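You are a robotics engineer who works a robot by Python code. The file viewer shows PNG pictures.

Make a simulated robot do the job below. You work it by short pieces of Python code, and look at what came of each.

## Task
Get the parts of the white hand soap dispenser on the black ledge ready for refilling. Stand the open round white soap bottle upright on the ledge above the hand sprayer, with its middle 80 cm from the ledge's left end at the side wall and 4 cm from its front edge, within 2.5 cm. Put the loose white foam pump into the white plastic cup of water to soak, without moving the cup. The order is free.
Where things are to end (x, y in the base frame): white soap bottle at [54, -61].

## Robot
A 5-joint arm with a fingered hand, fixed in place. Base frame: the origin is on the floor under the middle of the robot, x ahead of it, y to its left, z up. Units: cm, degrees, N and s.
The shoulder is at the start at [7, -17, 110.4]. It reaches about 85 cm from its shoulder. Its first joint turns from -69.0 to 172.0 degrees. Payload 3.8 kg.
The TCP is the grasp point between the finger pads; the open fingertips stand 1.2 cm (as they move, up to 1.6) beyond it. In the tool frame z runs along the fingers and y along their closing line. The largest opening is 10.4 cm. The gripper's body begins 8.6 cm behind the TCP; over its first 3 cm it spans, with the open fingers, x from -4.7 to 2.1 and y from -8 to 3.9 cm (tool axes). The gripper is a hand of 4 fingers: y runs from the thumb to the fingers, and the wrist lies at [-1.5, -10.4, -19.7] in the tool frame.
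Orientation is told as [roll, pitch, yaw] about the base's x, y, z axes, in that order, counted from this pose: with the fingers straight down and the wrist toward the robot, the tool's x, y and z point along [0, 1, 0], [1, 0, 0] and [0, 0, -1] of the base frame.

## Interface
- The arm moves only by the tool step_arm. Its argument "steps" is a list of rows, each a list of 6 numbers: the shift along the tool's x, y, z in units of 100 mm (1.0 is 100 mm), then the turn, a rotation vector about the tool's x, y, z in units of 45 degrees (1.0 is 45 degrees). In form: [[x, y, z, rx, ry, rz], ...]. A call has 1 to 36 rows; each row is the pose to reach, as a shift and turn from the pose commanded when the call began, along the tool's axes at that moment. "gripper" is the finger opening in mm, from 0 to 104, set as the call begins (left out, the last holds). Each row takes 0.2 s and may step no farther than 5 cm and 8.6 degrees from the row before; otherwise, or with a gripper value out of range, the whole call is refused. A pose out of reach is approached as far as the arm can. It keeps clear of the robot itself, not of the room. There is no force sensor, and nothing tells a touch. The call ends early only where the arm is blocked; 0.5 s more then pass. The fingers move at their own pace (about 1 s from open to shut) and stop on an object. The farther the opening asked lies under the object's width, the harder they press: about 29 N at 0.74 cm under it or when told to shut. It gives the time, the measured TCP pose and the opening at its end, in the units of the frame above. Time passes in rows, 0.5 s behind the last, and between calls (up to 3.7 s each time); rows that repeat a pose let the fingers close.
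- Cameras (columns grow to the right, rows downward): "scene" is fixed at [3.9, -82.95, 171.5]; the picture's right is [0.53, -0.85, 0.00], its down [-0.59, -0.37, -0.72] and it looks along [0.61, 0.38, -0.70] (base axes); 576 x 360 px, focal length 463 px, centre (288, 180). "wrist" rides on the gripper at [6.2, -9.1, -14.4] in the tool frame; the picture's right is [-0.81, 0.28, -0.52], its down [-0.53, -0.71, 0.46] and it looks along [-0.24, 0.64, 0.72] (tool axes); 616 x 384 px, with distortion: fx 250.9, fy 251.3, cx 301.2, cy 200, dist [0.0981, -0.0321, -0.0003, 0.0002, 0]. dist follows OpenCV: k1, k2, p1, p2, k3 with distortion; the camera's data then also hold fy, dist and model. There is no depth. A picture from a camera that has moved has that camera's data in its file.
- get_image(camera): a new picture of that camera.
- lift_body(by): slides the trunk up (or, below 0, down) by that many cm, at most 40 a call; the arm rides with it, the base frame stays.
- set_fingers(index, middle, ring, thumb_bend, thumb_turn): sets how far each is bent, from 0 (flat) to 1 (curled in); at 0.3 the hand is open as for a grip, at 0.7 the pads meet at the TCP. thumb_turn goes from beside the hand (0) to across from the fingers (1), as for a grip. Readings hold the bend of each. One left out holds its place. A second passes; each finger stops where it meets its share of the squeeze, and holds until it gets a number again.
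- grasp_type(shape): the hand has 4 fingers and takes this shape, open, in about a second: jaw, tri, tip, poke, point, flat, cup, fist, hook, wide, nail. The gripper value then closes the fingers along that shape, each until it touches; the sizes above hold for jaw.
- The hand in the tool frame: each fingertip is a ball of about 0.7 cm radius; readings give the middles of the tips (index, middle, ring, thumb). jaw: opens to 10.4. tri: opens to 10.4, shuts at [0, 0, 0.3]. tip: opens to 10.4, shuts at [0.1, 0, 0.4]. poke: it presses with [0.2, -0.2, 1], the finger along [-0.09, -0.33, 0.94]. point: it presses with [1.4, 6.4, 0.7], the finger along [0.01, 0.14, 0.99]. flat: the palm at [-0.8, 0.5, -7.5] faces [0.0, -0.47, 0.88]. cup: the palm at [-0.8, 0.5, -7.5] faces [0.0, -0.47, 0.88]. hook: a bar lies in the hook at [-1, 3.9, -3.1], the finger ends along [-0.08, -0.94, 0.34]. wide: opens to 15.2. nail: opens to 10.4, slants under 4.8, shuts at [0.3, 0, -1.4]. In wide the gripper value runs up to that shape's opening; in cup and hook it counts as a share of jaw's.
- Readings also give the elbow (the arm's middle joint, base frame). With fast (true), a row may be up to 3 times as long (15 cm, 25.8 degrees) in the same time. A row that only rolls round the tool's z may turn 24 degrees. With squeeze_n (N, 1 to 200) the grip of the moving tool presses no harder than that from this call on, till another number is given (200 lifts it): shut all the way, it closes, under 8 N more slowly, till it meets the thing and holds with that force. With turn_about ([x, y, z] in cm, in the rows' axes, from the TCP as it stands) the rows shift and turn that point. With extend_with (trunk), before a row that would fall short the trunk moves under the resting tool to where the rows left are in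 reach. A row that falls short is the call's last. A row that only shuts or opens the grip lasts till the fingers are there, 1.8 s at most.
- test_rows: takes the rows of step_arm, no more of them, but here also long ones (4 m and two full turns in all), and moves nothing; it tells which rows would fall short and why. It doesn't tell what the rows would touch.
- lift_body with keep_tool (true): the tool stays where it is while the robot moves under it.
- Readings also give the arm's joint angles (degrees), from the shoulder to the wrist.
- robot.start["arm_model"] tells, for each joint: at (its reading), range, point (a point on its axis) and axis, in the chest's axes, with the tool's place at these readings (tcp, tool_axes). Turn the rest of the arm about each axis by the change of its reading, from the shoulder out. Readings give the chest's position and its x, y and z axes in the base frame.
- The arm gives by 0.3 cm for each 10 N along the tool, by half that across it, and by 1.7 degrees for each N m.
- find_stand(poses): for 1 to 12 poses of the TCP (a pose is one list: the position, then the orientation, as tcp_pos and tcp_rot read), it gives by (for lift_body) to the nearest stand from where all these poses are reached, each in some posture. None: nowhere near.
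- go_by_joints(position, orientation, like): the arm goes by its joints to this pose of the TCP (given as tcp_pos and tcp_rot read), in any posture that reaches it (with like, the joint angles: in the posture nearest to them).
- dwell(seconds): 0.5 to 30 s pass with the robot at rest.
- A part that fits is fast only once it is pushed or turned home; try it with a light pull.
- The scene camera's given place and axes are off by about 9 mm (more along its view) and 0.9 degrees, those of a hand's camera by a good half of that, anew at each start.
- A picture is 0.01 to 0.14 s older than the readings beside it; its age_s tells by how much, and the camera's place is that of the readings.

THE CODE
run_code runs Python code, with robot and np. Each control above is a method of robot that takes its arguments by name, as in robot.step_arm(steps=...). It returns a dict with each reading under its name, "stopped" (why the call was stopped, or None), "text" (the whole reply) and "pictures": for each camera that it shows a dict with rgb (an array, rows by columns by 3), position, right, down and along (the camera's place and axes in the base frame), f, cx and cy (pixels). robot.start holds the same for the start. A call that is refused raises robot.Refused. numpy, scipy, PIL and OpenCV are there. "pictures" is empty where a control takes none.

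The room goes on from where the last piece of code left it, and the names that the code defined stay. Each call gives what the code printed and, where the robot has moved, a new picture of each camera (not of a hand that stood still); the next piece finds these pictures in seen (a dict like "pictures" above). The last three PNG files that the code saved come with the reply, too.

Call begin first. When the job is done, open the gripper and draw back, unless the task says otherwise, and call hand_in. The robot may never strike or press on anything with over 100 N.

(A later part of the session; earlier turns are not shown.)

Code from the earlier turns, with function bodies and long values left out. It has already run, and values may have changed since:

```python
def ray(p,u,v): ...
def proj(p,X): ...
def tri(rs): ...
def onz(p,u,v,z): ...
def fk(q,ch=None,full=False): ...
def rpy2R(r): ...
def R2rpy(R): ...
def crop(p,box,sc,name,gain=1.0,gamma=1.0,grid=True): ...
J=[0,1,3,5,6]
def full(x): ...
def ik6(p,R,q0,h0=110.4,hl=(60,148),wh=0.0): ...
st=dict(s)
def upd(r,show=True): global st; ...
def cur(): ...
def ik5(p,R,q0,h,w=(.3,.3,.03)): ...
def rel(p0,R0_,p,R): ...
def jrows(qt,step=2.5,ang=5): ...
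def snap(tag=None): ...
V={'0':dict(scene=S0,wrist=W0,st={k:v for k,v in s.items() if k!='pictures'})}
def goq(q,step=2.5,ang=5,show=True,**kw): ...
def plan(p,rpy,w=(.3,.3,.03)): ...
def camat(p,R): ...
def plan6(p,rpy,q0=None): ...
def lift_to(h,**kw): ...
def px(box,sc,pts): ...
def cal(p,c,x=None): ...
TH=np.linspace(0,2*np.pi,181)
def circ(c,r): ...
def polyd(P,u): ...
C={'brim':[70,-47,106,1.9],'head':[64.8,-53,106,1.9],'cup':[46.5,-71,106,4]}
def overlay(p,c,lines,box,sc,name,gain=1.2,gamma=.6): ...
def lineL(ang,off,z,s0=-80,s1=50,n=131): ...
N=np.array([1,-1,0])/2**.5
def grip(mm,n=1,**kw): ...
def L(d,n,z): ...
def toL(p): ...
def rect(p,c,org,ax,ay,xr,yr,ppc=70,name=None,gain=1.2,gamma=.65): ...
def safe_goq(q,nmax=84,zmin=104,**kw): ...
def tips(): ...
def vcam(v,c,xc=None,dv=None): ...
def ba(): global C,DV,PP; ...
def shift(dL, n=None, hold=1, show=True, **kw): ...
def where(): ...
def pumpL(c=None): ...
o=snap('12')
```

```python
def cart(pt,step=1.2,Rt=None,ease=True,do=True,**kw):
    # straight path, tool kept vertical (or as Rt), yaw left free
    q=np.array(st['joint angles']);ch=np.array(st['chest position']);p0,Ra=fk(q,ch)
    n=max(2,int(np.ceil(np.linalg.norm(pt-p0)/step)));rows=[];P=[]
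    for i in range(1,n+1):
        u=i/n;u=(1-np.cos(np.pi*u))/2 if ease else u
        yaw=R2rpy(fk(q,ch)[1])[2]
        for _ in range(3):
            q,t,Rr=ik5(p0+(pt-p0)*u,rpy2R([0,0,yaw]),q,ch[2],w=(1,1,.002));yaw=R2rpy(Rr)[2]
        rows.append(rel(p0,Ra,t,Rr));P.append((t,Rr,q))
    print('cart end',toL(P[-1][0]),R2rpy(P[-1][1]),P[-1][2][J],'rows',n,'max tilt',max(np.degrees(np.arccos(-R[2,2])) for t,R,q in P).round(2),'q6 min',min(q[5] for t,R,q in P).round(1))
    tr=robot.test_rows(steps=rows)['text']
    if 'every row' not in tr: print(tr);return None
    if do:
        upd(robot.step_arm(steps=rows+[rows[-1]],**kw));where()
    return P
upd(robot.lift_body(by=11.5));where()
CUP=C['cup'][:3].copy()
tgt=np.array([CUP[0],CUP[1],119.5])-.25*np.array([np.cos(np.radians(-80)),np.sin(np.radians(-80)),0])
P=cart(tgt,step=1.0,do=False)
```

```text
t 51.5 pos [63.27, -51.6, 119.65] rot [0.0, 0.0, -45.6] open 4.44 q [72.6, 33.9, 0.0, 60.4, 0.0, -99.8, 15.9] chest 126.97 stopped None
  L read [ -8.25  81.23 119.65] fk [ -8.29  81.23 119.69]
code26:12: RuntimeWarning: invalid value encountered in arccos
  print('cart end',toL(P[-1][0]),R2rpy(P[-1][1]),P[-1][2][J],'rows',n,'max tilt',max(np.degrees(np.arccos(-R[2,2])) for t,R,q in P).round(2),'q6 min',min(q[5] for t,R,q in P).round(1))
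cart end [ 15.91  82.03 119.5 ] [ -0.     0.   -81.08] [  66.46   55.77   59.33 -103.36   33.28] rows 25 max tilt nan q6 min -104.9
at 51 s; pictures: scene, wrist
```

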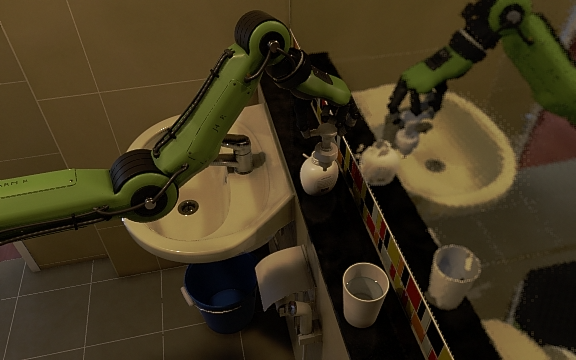

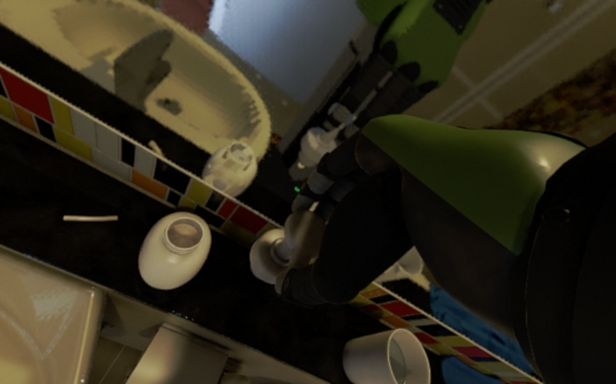

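```python
import warnings;warnings.filterwarnings('ignore')
snap('13')
P=cart(tgt,step=1.0)
o=snap('14')
def held():
    p,R=cur()
    def c(z,r): return p+(np.stack([r*np.cos(TH),.65+r*np.sin(TH),np.full_like(TH,z)],1)@R.T)[::4]
    return [c(-.1,1.9),c(4.3,2.2),c(8.0,1.4),c(9.7,.45)]
cupL=[circ(CUP,3.76)[::3]]
overlay(o['wrist'],'wrist',held()+cupL,(150,150,380,384),4,'a.png',1.4,.55)
overlay(o['scene'],'scene',held()+cupL,(290,150,450,340),5,'b.png')
```

```text
cart end [ 15.91  82.03 119.5 ] [ -0.     0.   -81.08] [  66.46   55.77   59.33 -103.36   33.28] rows 25 max tilt nan q6 min -104.9
t 57.0 pos [46.66, -69.36, 119.49] rot [-0.1, 0.1, -81.0] open 4.44 q [66.5, 55.8, 0.0, 59.1, 0.0, -103.3, 33.1] chest 127.14 stopped None
  L read [ 16.05  82.04 119.49] fk [ 15.99  82.08 119.6 ]
at 57 s; pictures: scene, wrist, a.png, b.png
```

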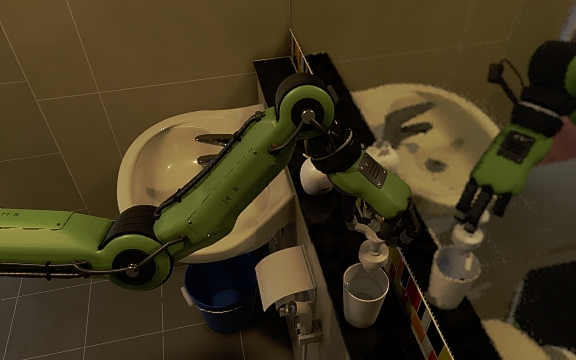

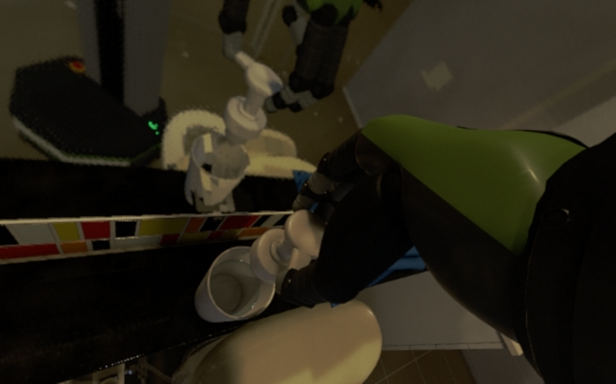

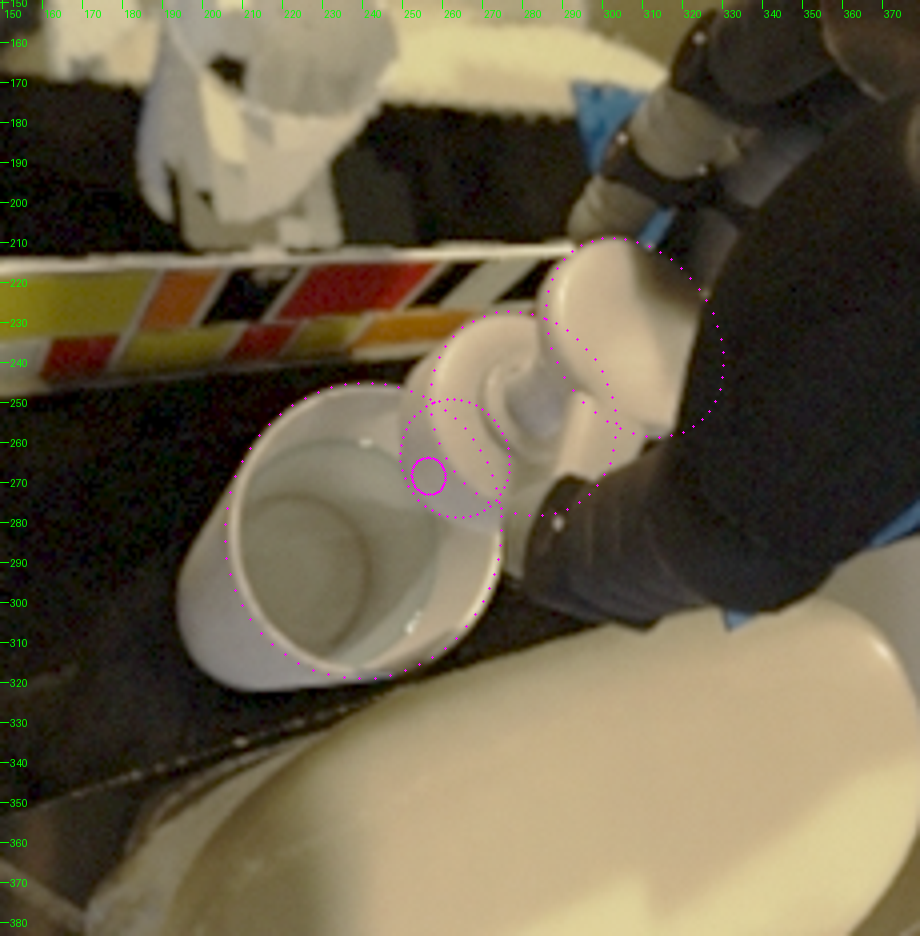

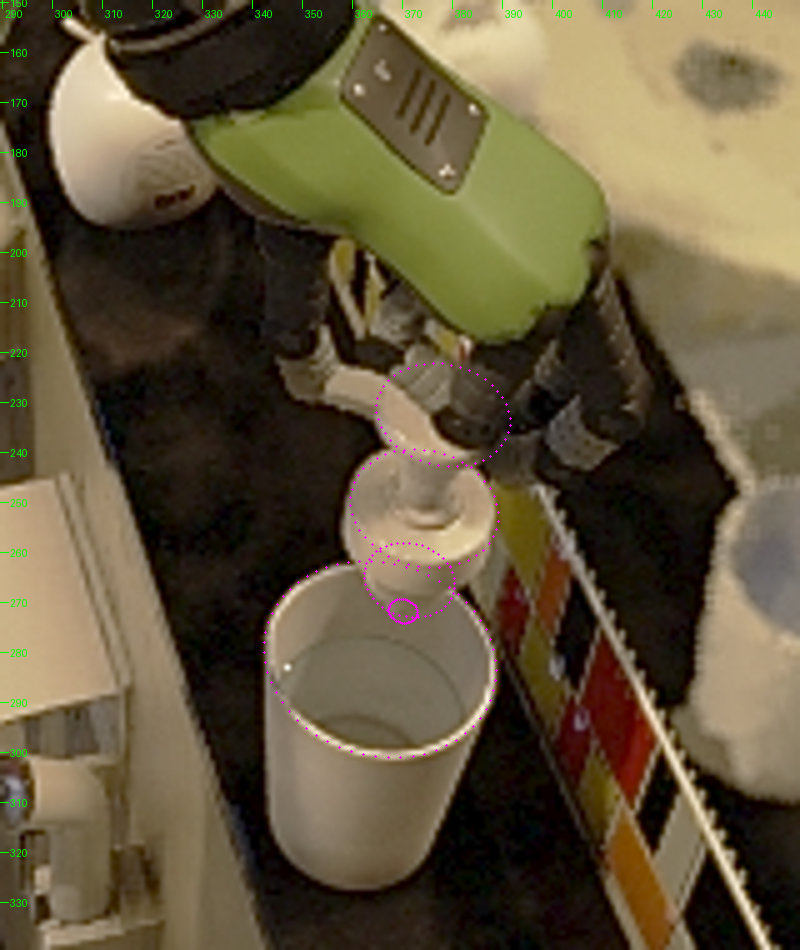

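```python
upd(robot.lift_body(by=-4.5));upd(robot.lift_body(by=-4));where()
o=snap('15')
overlay(o['wrist'],'wrist',held()+cupL,(170,150,400,384),4,'a.png',1.4,.55)
overlay(o['scene'],'scene',held()+cupL,(290,180,450,340),6,'b.png')
```

```text
t 58.1 pos [46.64, -69.26, 115.16] rot [-0.2, 0.1, -81.1] open 4.44 q [66.4, 55.8, 0.0, 59.2, 0.0, -103.3, 33.2] chest 122.8 stopped None
t 59.2 pos [46.61, -69.21, 111.09] rot [-0.1, 0.1, -81.1] open 4.44 q [66.4, 55.8, 0.0, 59.2, 0.0, -103.3, 33.2] chest 118.7 stopped None
  L read [ 15.98  81.9  111.09] fk [ 16.01  81.91 111.14]
at 59 s; pictures: scene, wrist, a.png, b.png
```

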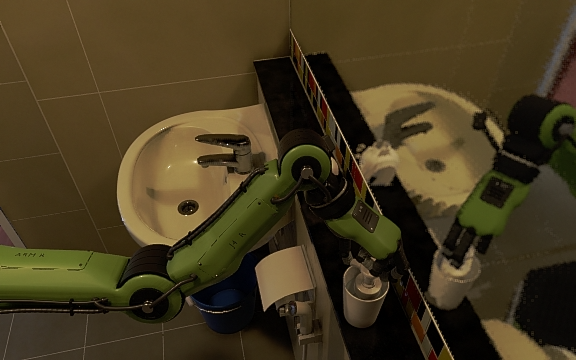

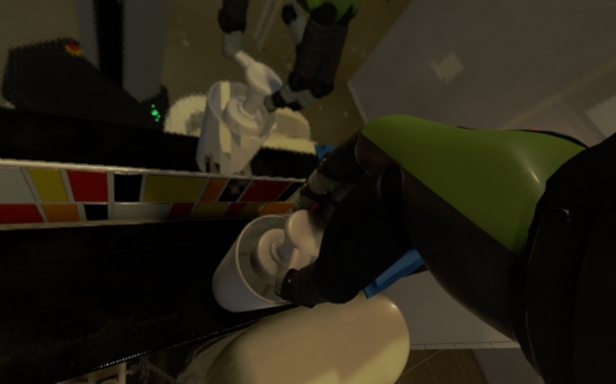

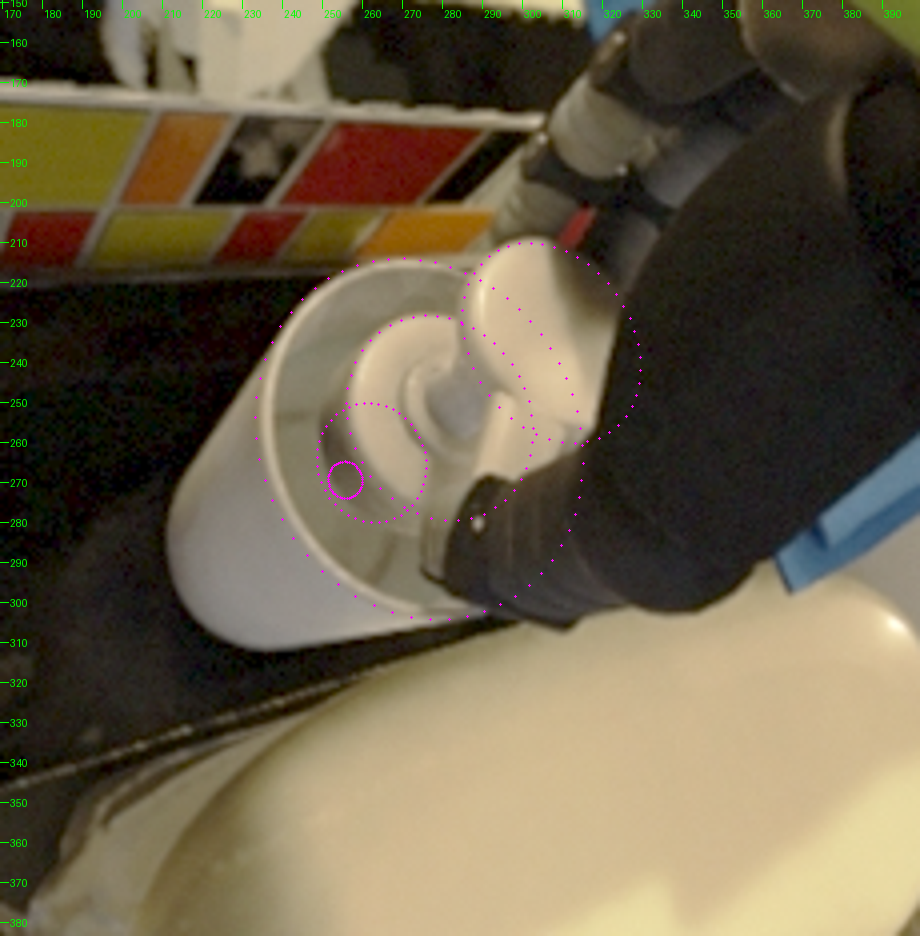

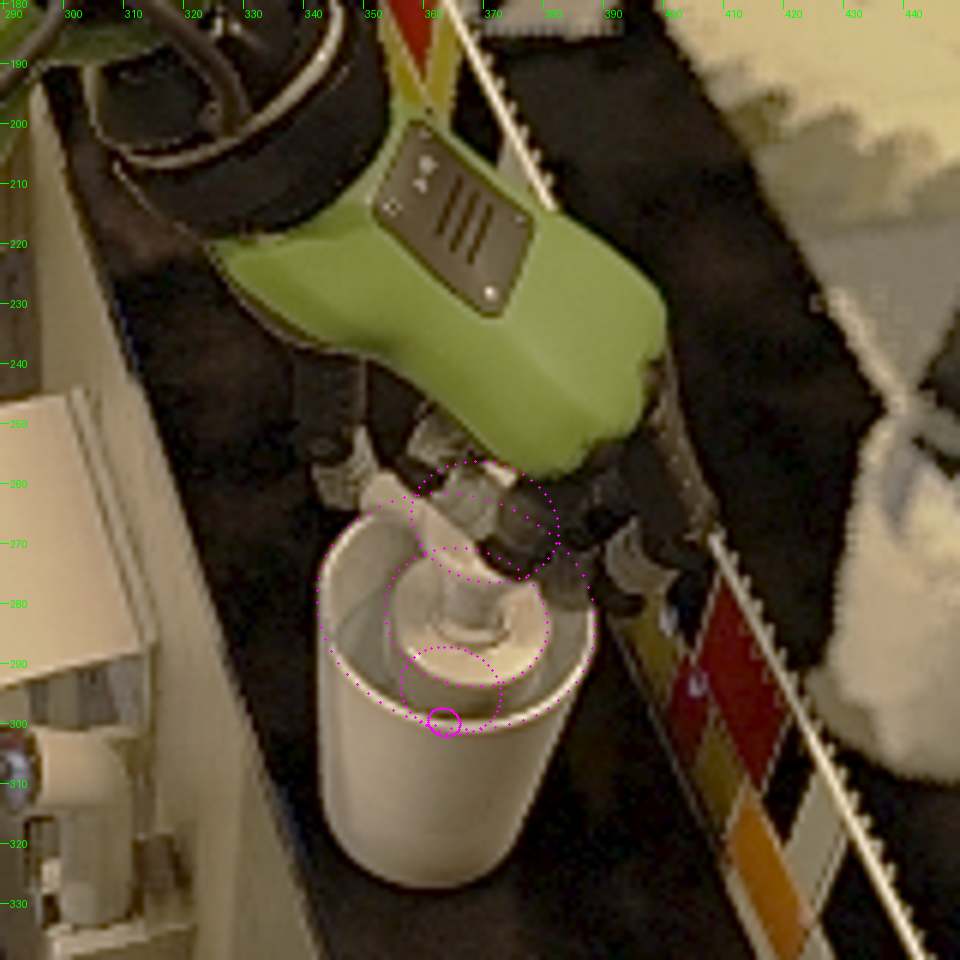

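```python
upd(robot.lift_body(by=float(108.35-cur()[0][2])));where()
o=snap('16')
print(toL(tips()))
overlay(o['wrist'],'wrist',held()[:1]+cupL,(170,150,400,384),4,'a.png',1.4,.55)
overlay(o['scene'],'scene',held()[:1]+cupL+[tips()],(310,220,430,340),8,'b.png')
crop(o['wrist'],(170,20,340,190),5,'c.png',1.4,.55)
```

```text
t 60.2 pos [46.65, -69.25, 108.4] rot [-0.4, 0.0, -81.1] open 4.44 q [66.0, 55.7, 0.0, 59.1, 0.0, -103.2, 33.4] chest 116.28 stopped None
  L read [ 15.98  81.95 108.4 ] fk [ 15.91  81.89 108.37]
[[ 16.87  84.62 107.94]
 [ 18.44  83.71 108.06]
 [ 17.74  80.17 114.97]
 [ 14.06  79.38 108.07]]
at 60 s; pictures: scene, wrist, a.png, b.png, c.png
```

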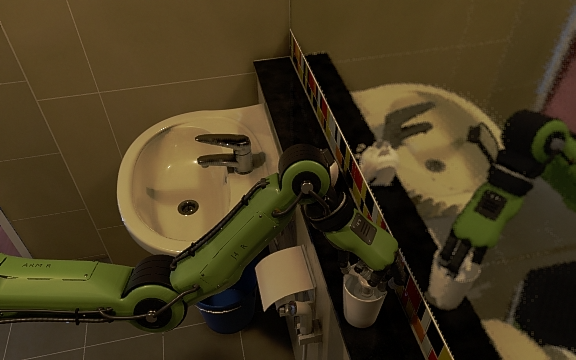

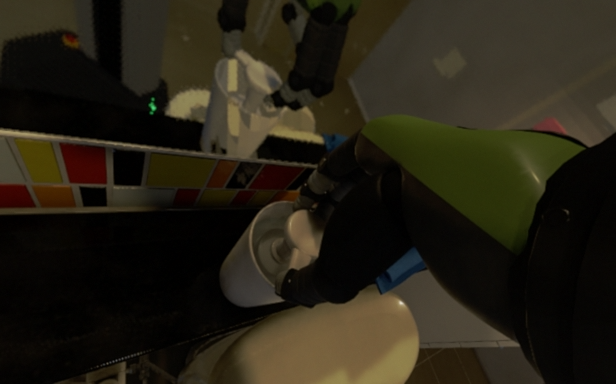

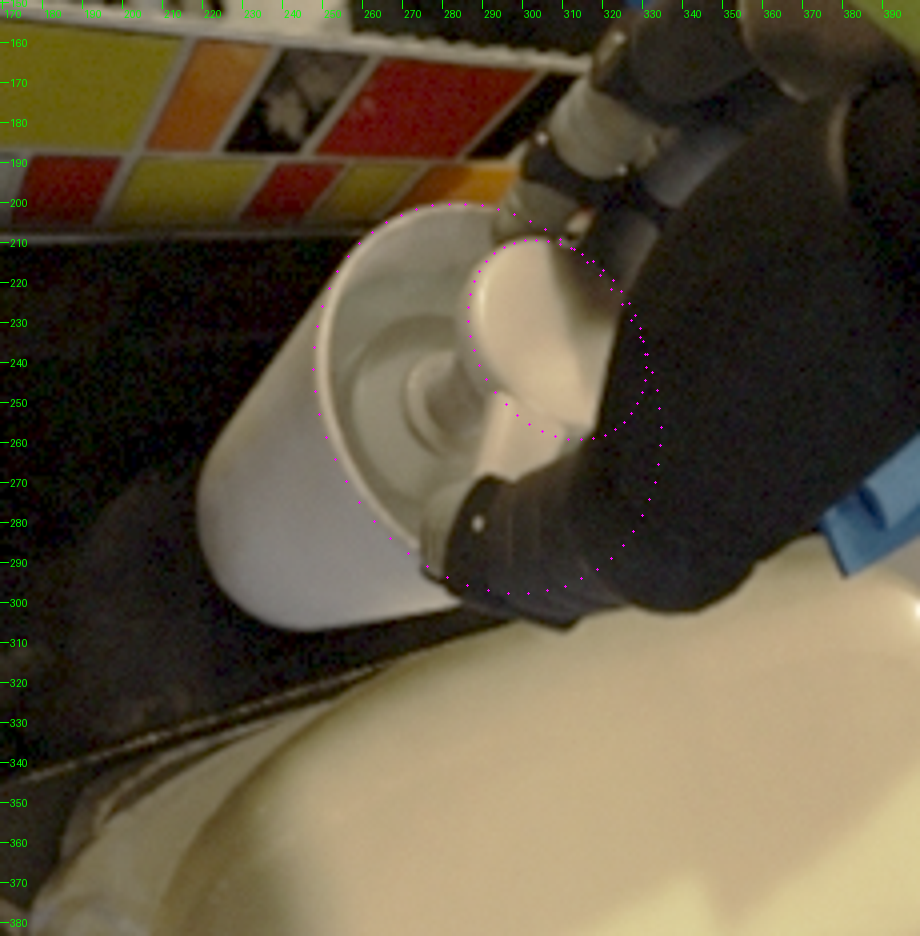

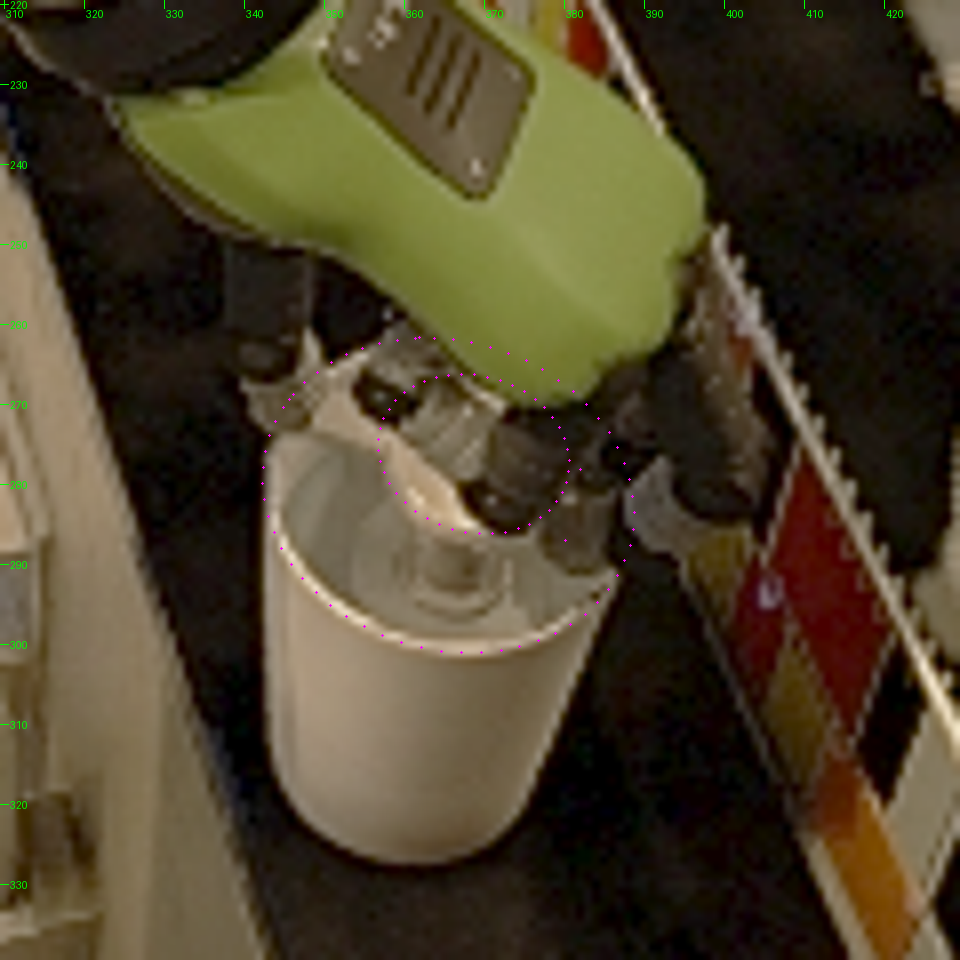

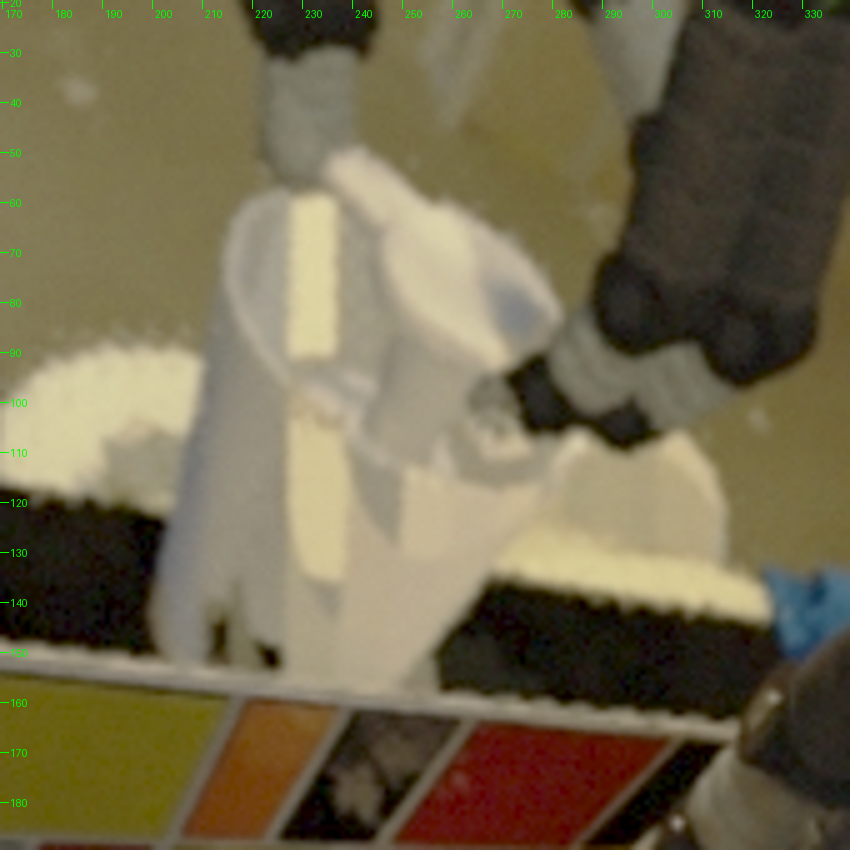

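```python
grip(54,n=4)
grip(64,n=4)
o=snap('17')
overlay(o['wrist'],'wrist',cupL,(170,150,400,384),4,'a.png',1.4,.55)
overlay(o['scene'],'scene',cupL+[tips()],(310,220,430,340),8,'b.png')
```

```text
grip 54 open 5.36 [0.49, 0.5, 0.95, 0.5, 1.0] [[0.98, 3.43, 0.42], [-0.84, 3.4, 0.4], [-2.4, -0.75, -5.58], [0.03, -3.48, 0.24]] None
grip 64 open 6.24 [0.46, 0.46, 0.95, 0.46, 0.99] [[0.78, 3.72, 0.38], [-0.88, 3.86, 0.42], [-2.4, -0.75, -5.58], [0.0, -4.02, 0.28]] None
at 63 s; pictures: scene, wrist, a.png, b.png
```

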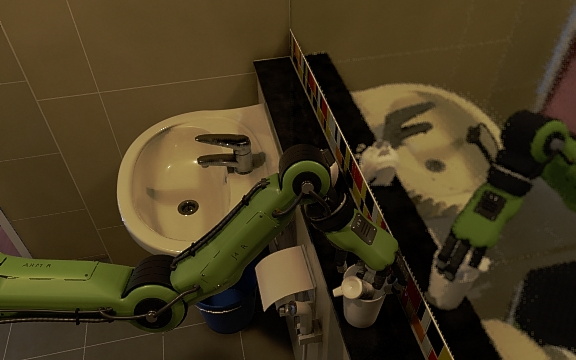

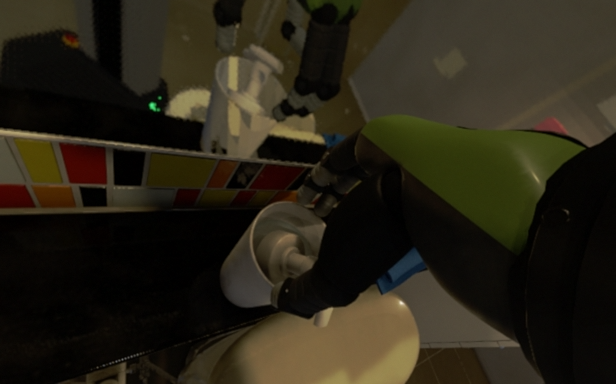

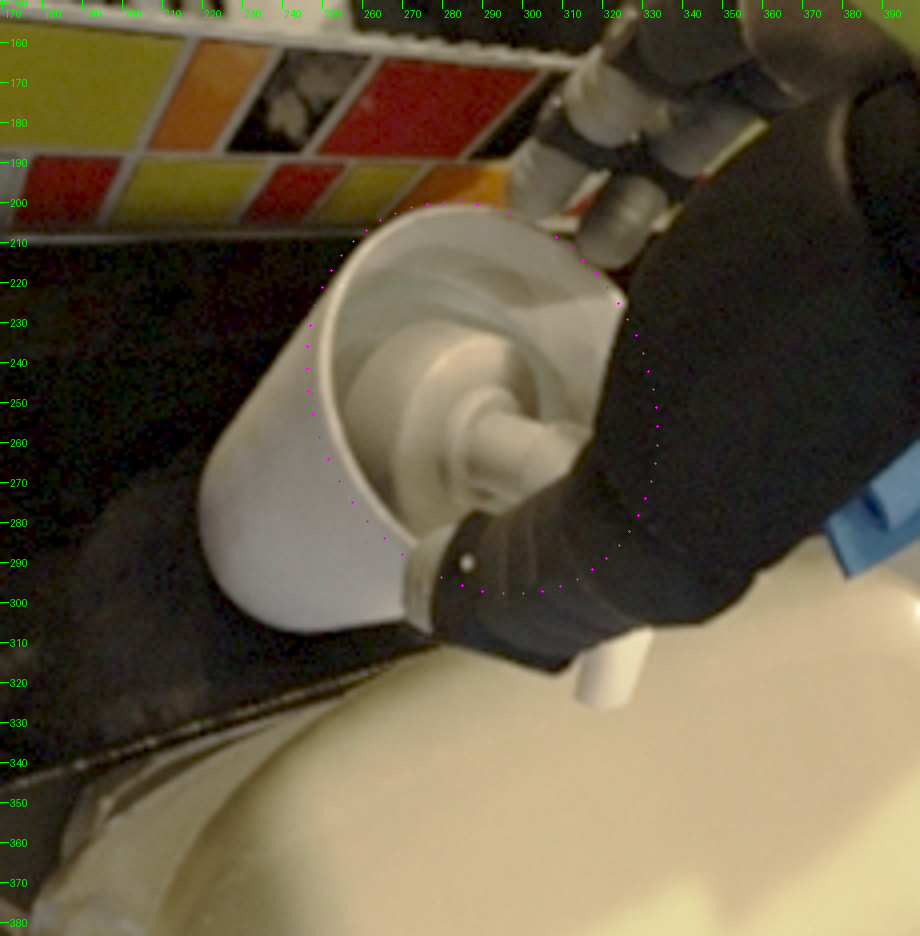

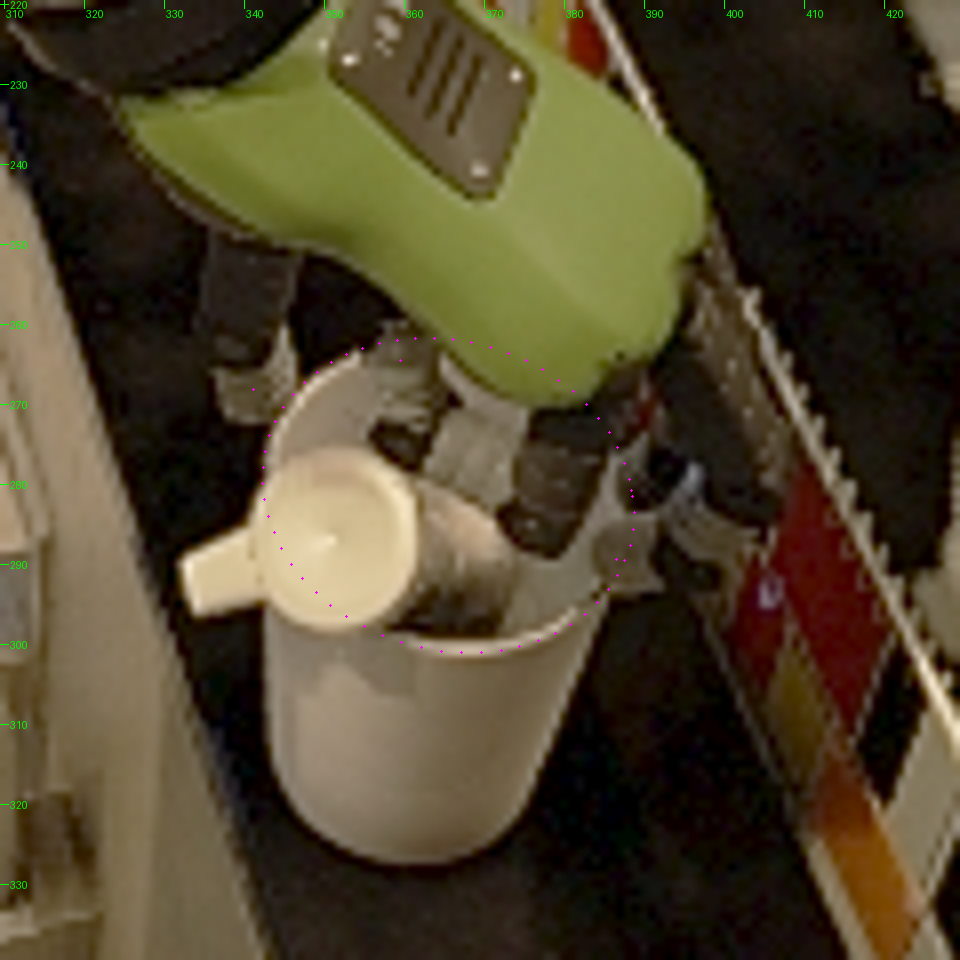

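```python
upd(robot.lift_body(by=3));upd(robot.lift_body(by=7));where()
o=snap('18')
overlay(o['wrist'],'wrist',cupL,(150,150,400,384),4,'a.png',1.4,.55)
overlay(o['scene'],'scene',cupL,(310,220,430,340),8,'b.png')
```

```text
t 64.1 pos [46.73, -69.3, 111.31] rot [-0.2, 0.1, -81.1] open 6.24 q [66.6, 55.8, 0.0, 59.2, 0.0, -103.3, 33.1] chest 118.74 stopped None
t 65.5 pos [46.69, -69.24, 118.29] rot [-0.2, 0.1, -81.1] open 6.24 q [66.5, 55.8, 0.0, 59.2, 0.0, -103.3, 33.1] chest 125.85 stopped None
  L read [ 15.95  81.97 118.29] fk [ 15.94  81.96 118.36]
at 66 s; pictures: scene, wrist, a.png, b.png
```

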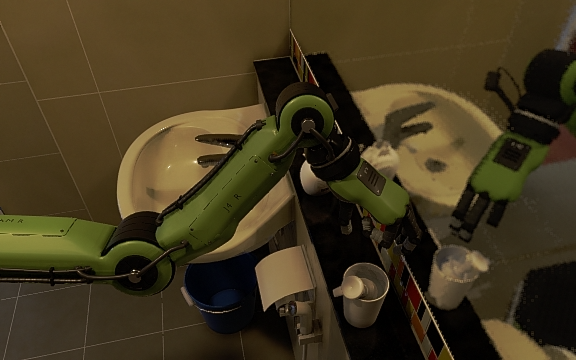

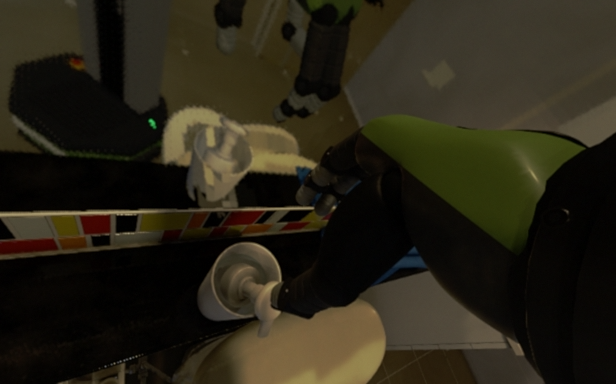

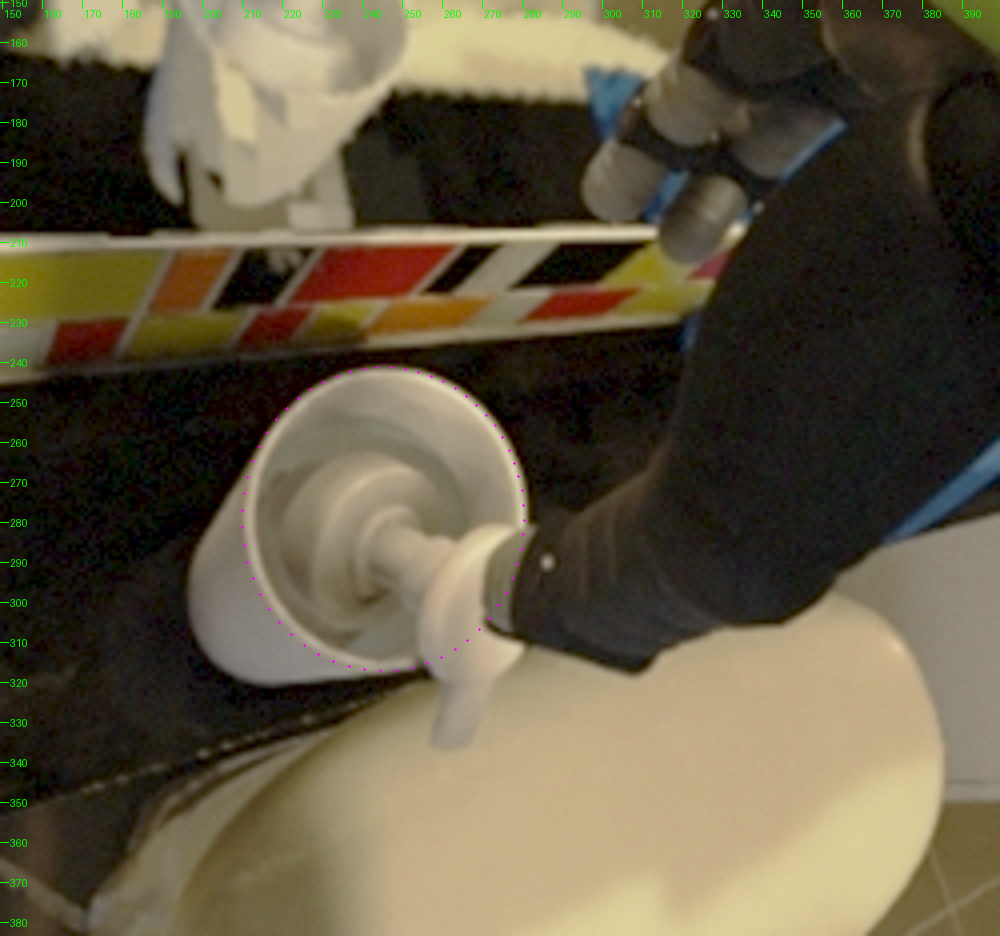

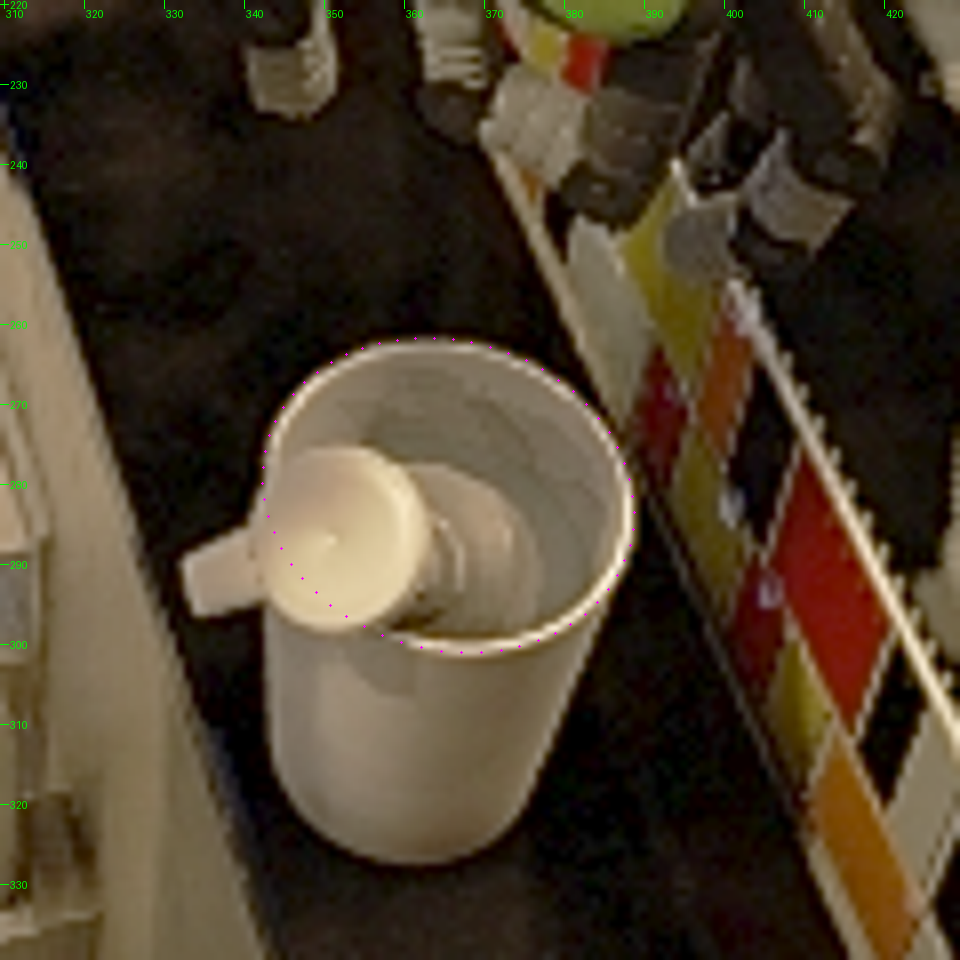

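```python
def toolplane(v,u,xt):
    t=V[v]['st'];p=np.array(t['tcp_pos']);R=rpy2R(t['tcp_rot']);o,d=ray(cal(V[v]['scene'],'scene'),*u)
    o=R.T@(o-p);d=R.T@d;return o+d*(xt-o[0])/d[0]
for v,us in [('9',[(356,166),(354,174),(346,152),(347,181)]),('11',[(352.5,168),(349,177),(345,153)])]:
    for u in us: print(v,u,toolplane(v,u,-.9))
# mirror plane from the bottle's rim and its image
m=[ray(vcam('3','wrist'),137,76),ray(vcam('7','wrist'),256,123),ray(vcam('5','wrist'),154,76)]
X,e=tri(m);print('mirror image of rim',toL(X),e,'mirror n',(toL(X)[1]+83.13)/2)
BOT=C['brim'][:3].copy();TG=L(5.0,81.7,0)
for yaw in (-30,-35,-40,-45):
    for pitch in (0,-8):
        print('bottle',yaw,pitch,end=' ');plan6([BOT[0],BOT[1],106.65],[0,pitch,yaw],[73,30,0,50,0,-93,15])
for yaw in (-45,-50,-55,-60):
    for pitch in (0,-8):
        print('target',yaw,pitch,end=' ');plan6([TG[0],TG[1],106.65],[0,pitch,yaw],[73,44,0,60,0,-100,15])
crop(V['9']['scene'],(290,130,370,200),12,'a.png',1.4,.5)
```

```text
9 (356, 166) [-0.9   6.76 -3.27]
9 (354, 174) [-0.9   6.55 -1.16]
9 (346, 152) [-0.9   4.41 -7.3 ]
9 (347, 181) [-0.9   5.24  0.5 ]
11 (352.5, 168) [-0.9   6.13 -3.1 ]
11 (349, 177) [-0.9   5.62 -0.76]
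11 (345, 153) [-0.9   4.27 -7.31]
mirror image of rim [-16.26  96.99 106.63] [0.22 0.06 0.27] mirror n 90.05936130287995
bottle -30 0 plan6 [ 85.32  27.22  37.37 -86.26   3.57] 112.8 0.0
bottle -30 -8 plan6 [ 84.18  27.43  48.35 -88.25   3.8 ] 107.6 0.0
bottle -35 0 plan6 [ 76.29  27.31  44.39 -85.62  10.43] 118.1 0.0
bottle -35 -8 plan6 [ 72.44  27.91  56.86 -86.82  11.53] 114.6 0.0
bottle -40 0 plan6 [ 64.13  26.87  47.3  -78.46  19.14] 128.3 0.0
bottle -40 -8 plan6 [ 54.08  27.49  59.3  -73.95  23.13] 130.3 0.17
bottle -45 0 plan6 [ 58.8   26.44  45.06 -72.    25.58] 134.4 0.66
bottle -45 -8 plan6 [ 53.77  27.77  59.42 -74.6   26.94] 130.6 1.1
target -45 0 plan6 [  89.53   44.56   50.99 -103.67    0.55] 103.5 0.0
target -45 -8 plan6 [  89.42   44.59   58.21 -102.8     0.58] 99.6 0.0
target -50 0 plan6 [  84.61   45.05   55.03 -104.4     6.35] 105.5 0.0
target -50 -8 plan6 [  83.3    45.41   63.01 -103.51    6.75] 102.1 0.0
target -55 0 plan6 [  79.58   45.52   58.54 -104.86   12.39] 107.7 0.0
target -55 -8 plan6 [  76.93   46.22   67.2  -103.87   13.35] 104.9 0.0
target -60 0 plan6 [  74.42   45.93   61.51 -105.02   18.71] 110.2 0.0
target -60 -8 plan6 [  70.23   46.95   70.73 -103.82   20.47] 108.3 0.0
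at 66 s; pictures: a.png
```

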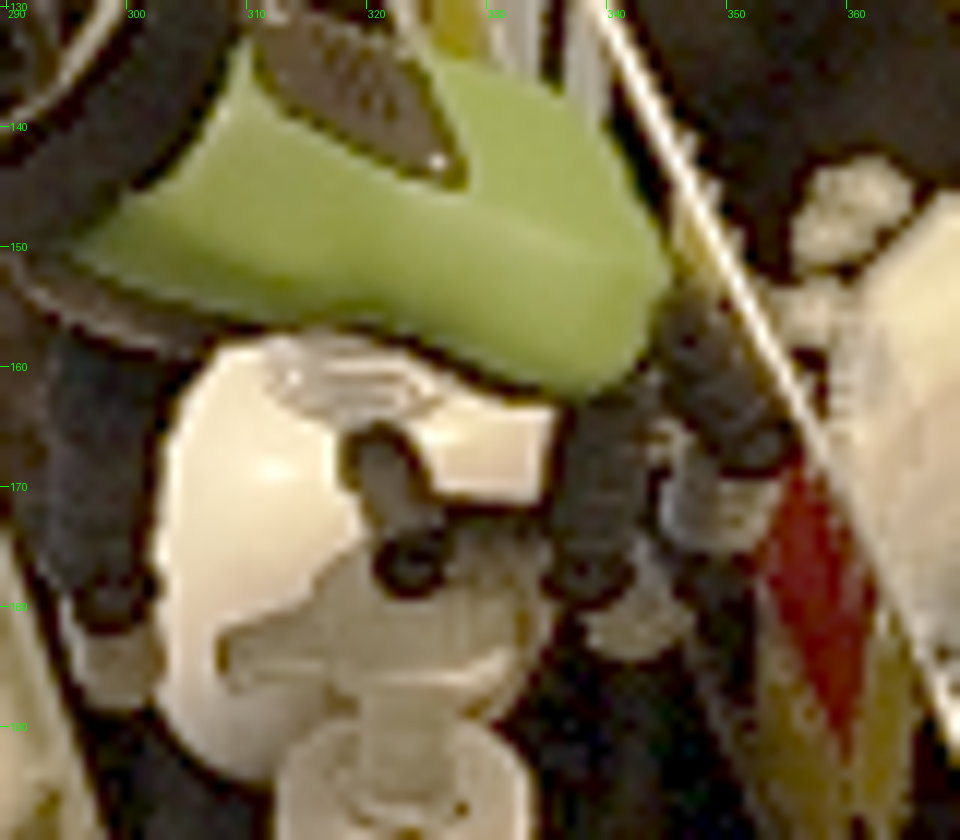

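```python
def cart(pt,step=1.2,rp=None,do=True,**kw):
    q=np.array(st['joint angles']);ch=np.array(st['chest position']);p0,Ra=fk(q,ch)
    rp0=R2rpy(Ra)[:2];rp=rp0 if rp is None else np.array(rp,float)
    n=max(2,int(np.ceil(np.linalg.norm(pt-p0)/step)));rows=[];P=[]
    for i in range(1,n+1):
        u=(1-np.cos(np.pi*i/n))/2
        yaw=R2rpy(fk(q,ch)[1])[2];r2=rp0+(rp-rp0)*u
        for _ in range(3):
            q,t,Rr=ik5(p0+(pt-p0)*u,rpy2R([r2[0],r2[1],yaw]),q,ch[2],w=(1,1,.002));yaw=R2rpy(Rr)[2]
        rows.append(rel(p0,Ra,t,Rr));P.append((t,Rr,q,np.abs(R2rpy(Rr)[:2]-r2).max()))
    kn=max(((t+R@np.array([x,6.4,-3.2]))@N) for t,R,q,e in P for x in(-1.6,1.6))
    err=max(a[3] for a in P)
    print('cart end',toL(P[-1][0]),R2rpy(P[-1][1]),P[-1][2][J],'rows',n,'tilt err %.2f q6 min %.1f knuckle n %.2f'%(err,min(a[2][5] for a in P),kn))
    tr=robot.test_rows(steps=rows)['text']
    if 'every row' not in tr or err>1: print(tr);return None
    if do:
        upd(robot.step_arm(steps=rows+[rows[-1]],**kw));where()
    return P
grip(50)
GB=L(-15.8,83.0,106.75)
qg,hg,e=plan6(GB,[0,-5,-34],[76,27,0,50,0,-86,10])
print(hg-GB[2], st['chest position'][2]-cur()[0][2])
P=cart(L(-15.8,82.0,st['chest position'][2]-(hg-GB[2])),rp=(0,-5),do=False)
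```

```text
grip 50 open 5.0 [0.51, 0.51, 0.95, 0.51, 1.0] [[0.92, 3.22, 0.37], [-0.94, 3.2, 0.39], [-2.4, -0.75, -5.58], [0.11, -3.3, 0.27]] None
plan6 [ 76.25  27.6   51.65 -87.81   9.48] 114.1 0.0
7.382428366952539 7.61999999999999
cart end [-15.8   82.   118.47] [  0.    -5.   -34.75] [ 74.17  27.53  56.28 -90.69  10.87] rows 27 tilt err 0.00 q6 min -104.5 knuckle n 88.40
at 66 s; pictures: scene, wrist
```

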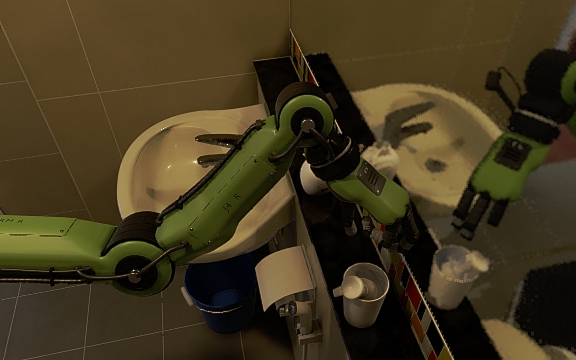

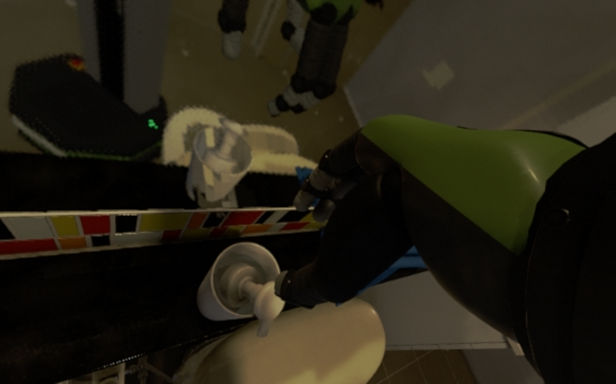

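```python
P=cart(L(-15.8,82.0,118.45),rp=(0,-5))
upd(robot.lift_body(by=-7.5));where()
o=snap('19')
def botL(c=None):
    c=BOT if c is None else c
    return [circ(c,1.81)[::4],circ([c[0],c[1],c[2]-1.4],1.81)[::4]]
overlay(o['wrist'],'wrist',botL()+[tips()],(190,150,380,340),5,'a.png',1.4,.55)
overlay(o['scene'],'scene',botL()+[tips()],(270,100,380,210),8,'b.png')
crop(o['wrist'],(260,40,440,220),5,'c.png',1.4,.55)
```

```text
cart end [-15.8   82.   118.45] [  0.    -5.   -34.77] [ 74.15  27.53  56.3  -90.68  10.89] rows 27 tilt err 0.00 q6 min -104.5 knuckle n 88.40
t 72.3 pos [69.22, -47.11, 118.29] rot [0.1, -5.0, -34.9] open 5.03 q [74.3, 27.7, 0.0, 55.5, 0.0, -90.0, 10.8] chest 125.85 stopped None
  L read [-15.63  82.26 118.29] fk [-15.67  82.16 118.3 ]
t 73.7 pos [69.33, -46.96, 110.98] rot [0.2, -5.2, -34.8] open 5.03 q [74.5, 27.7, 0.0, 55.3, 0.0, -89.8, 10.8] chest 118.29 stopped None
  L read [-15.82  82.23 110.98] fk [-15.69  82.24 110.87]
at 74 s; pictures: scene, wrist, a.png, b.png, c.png
```

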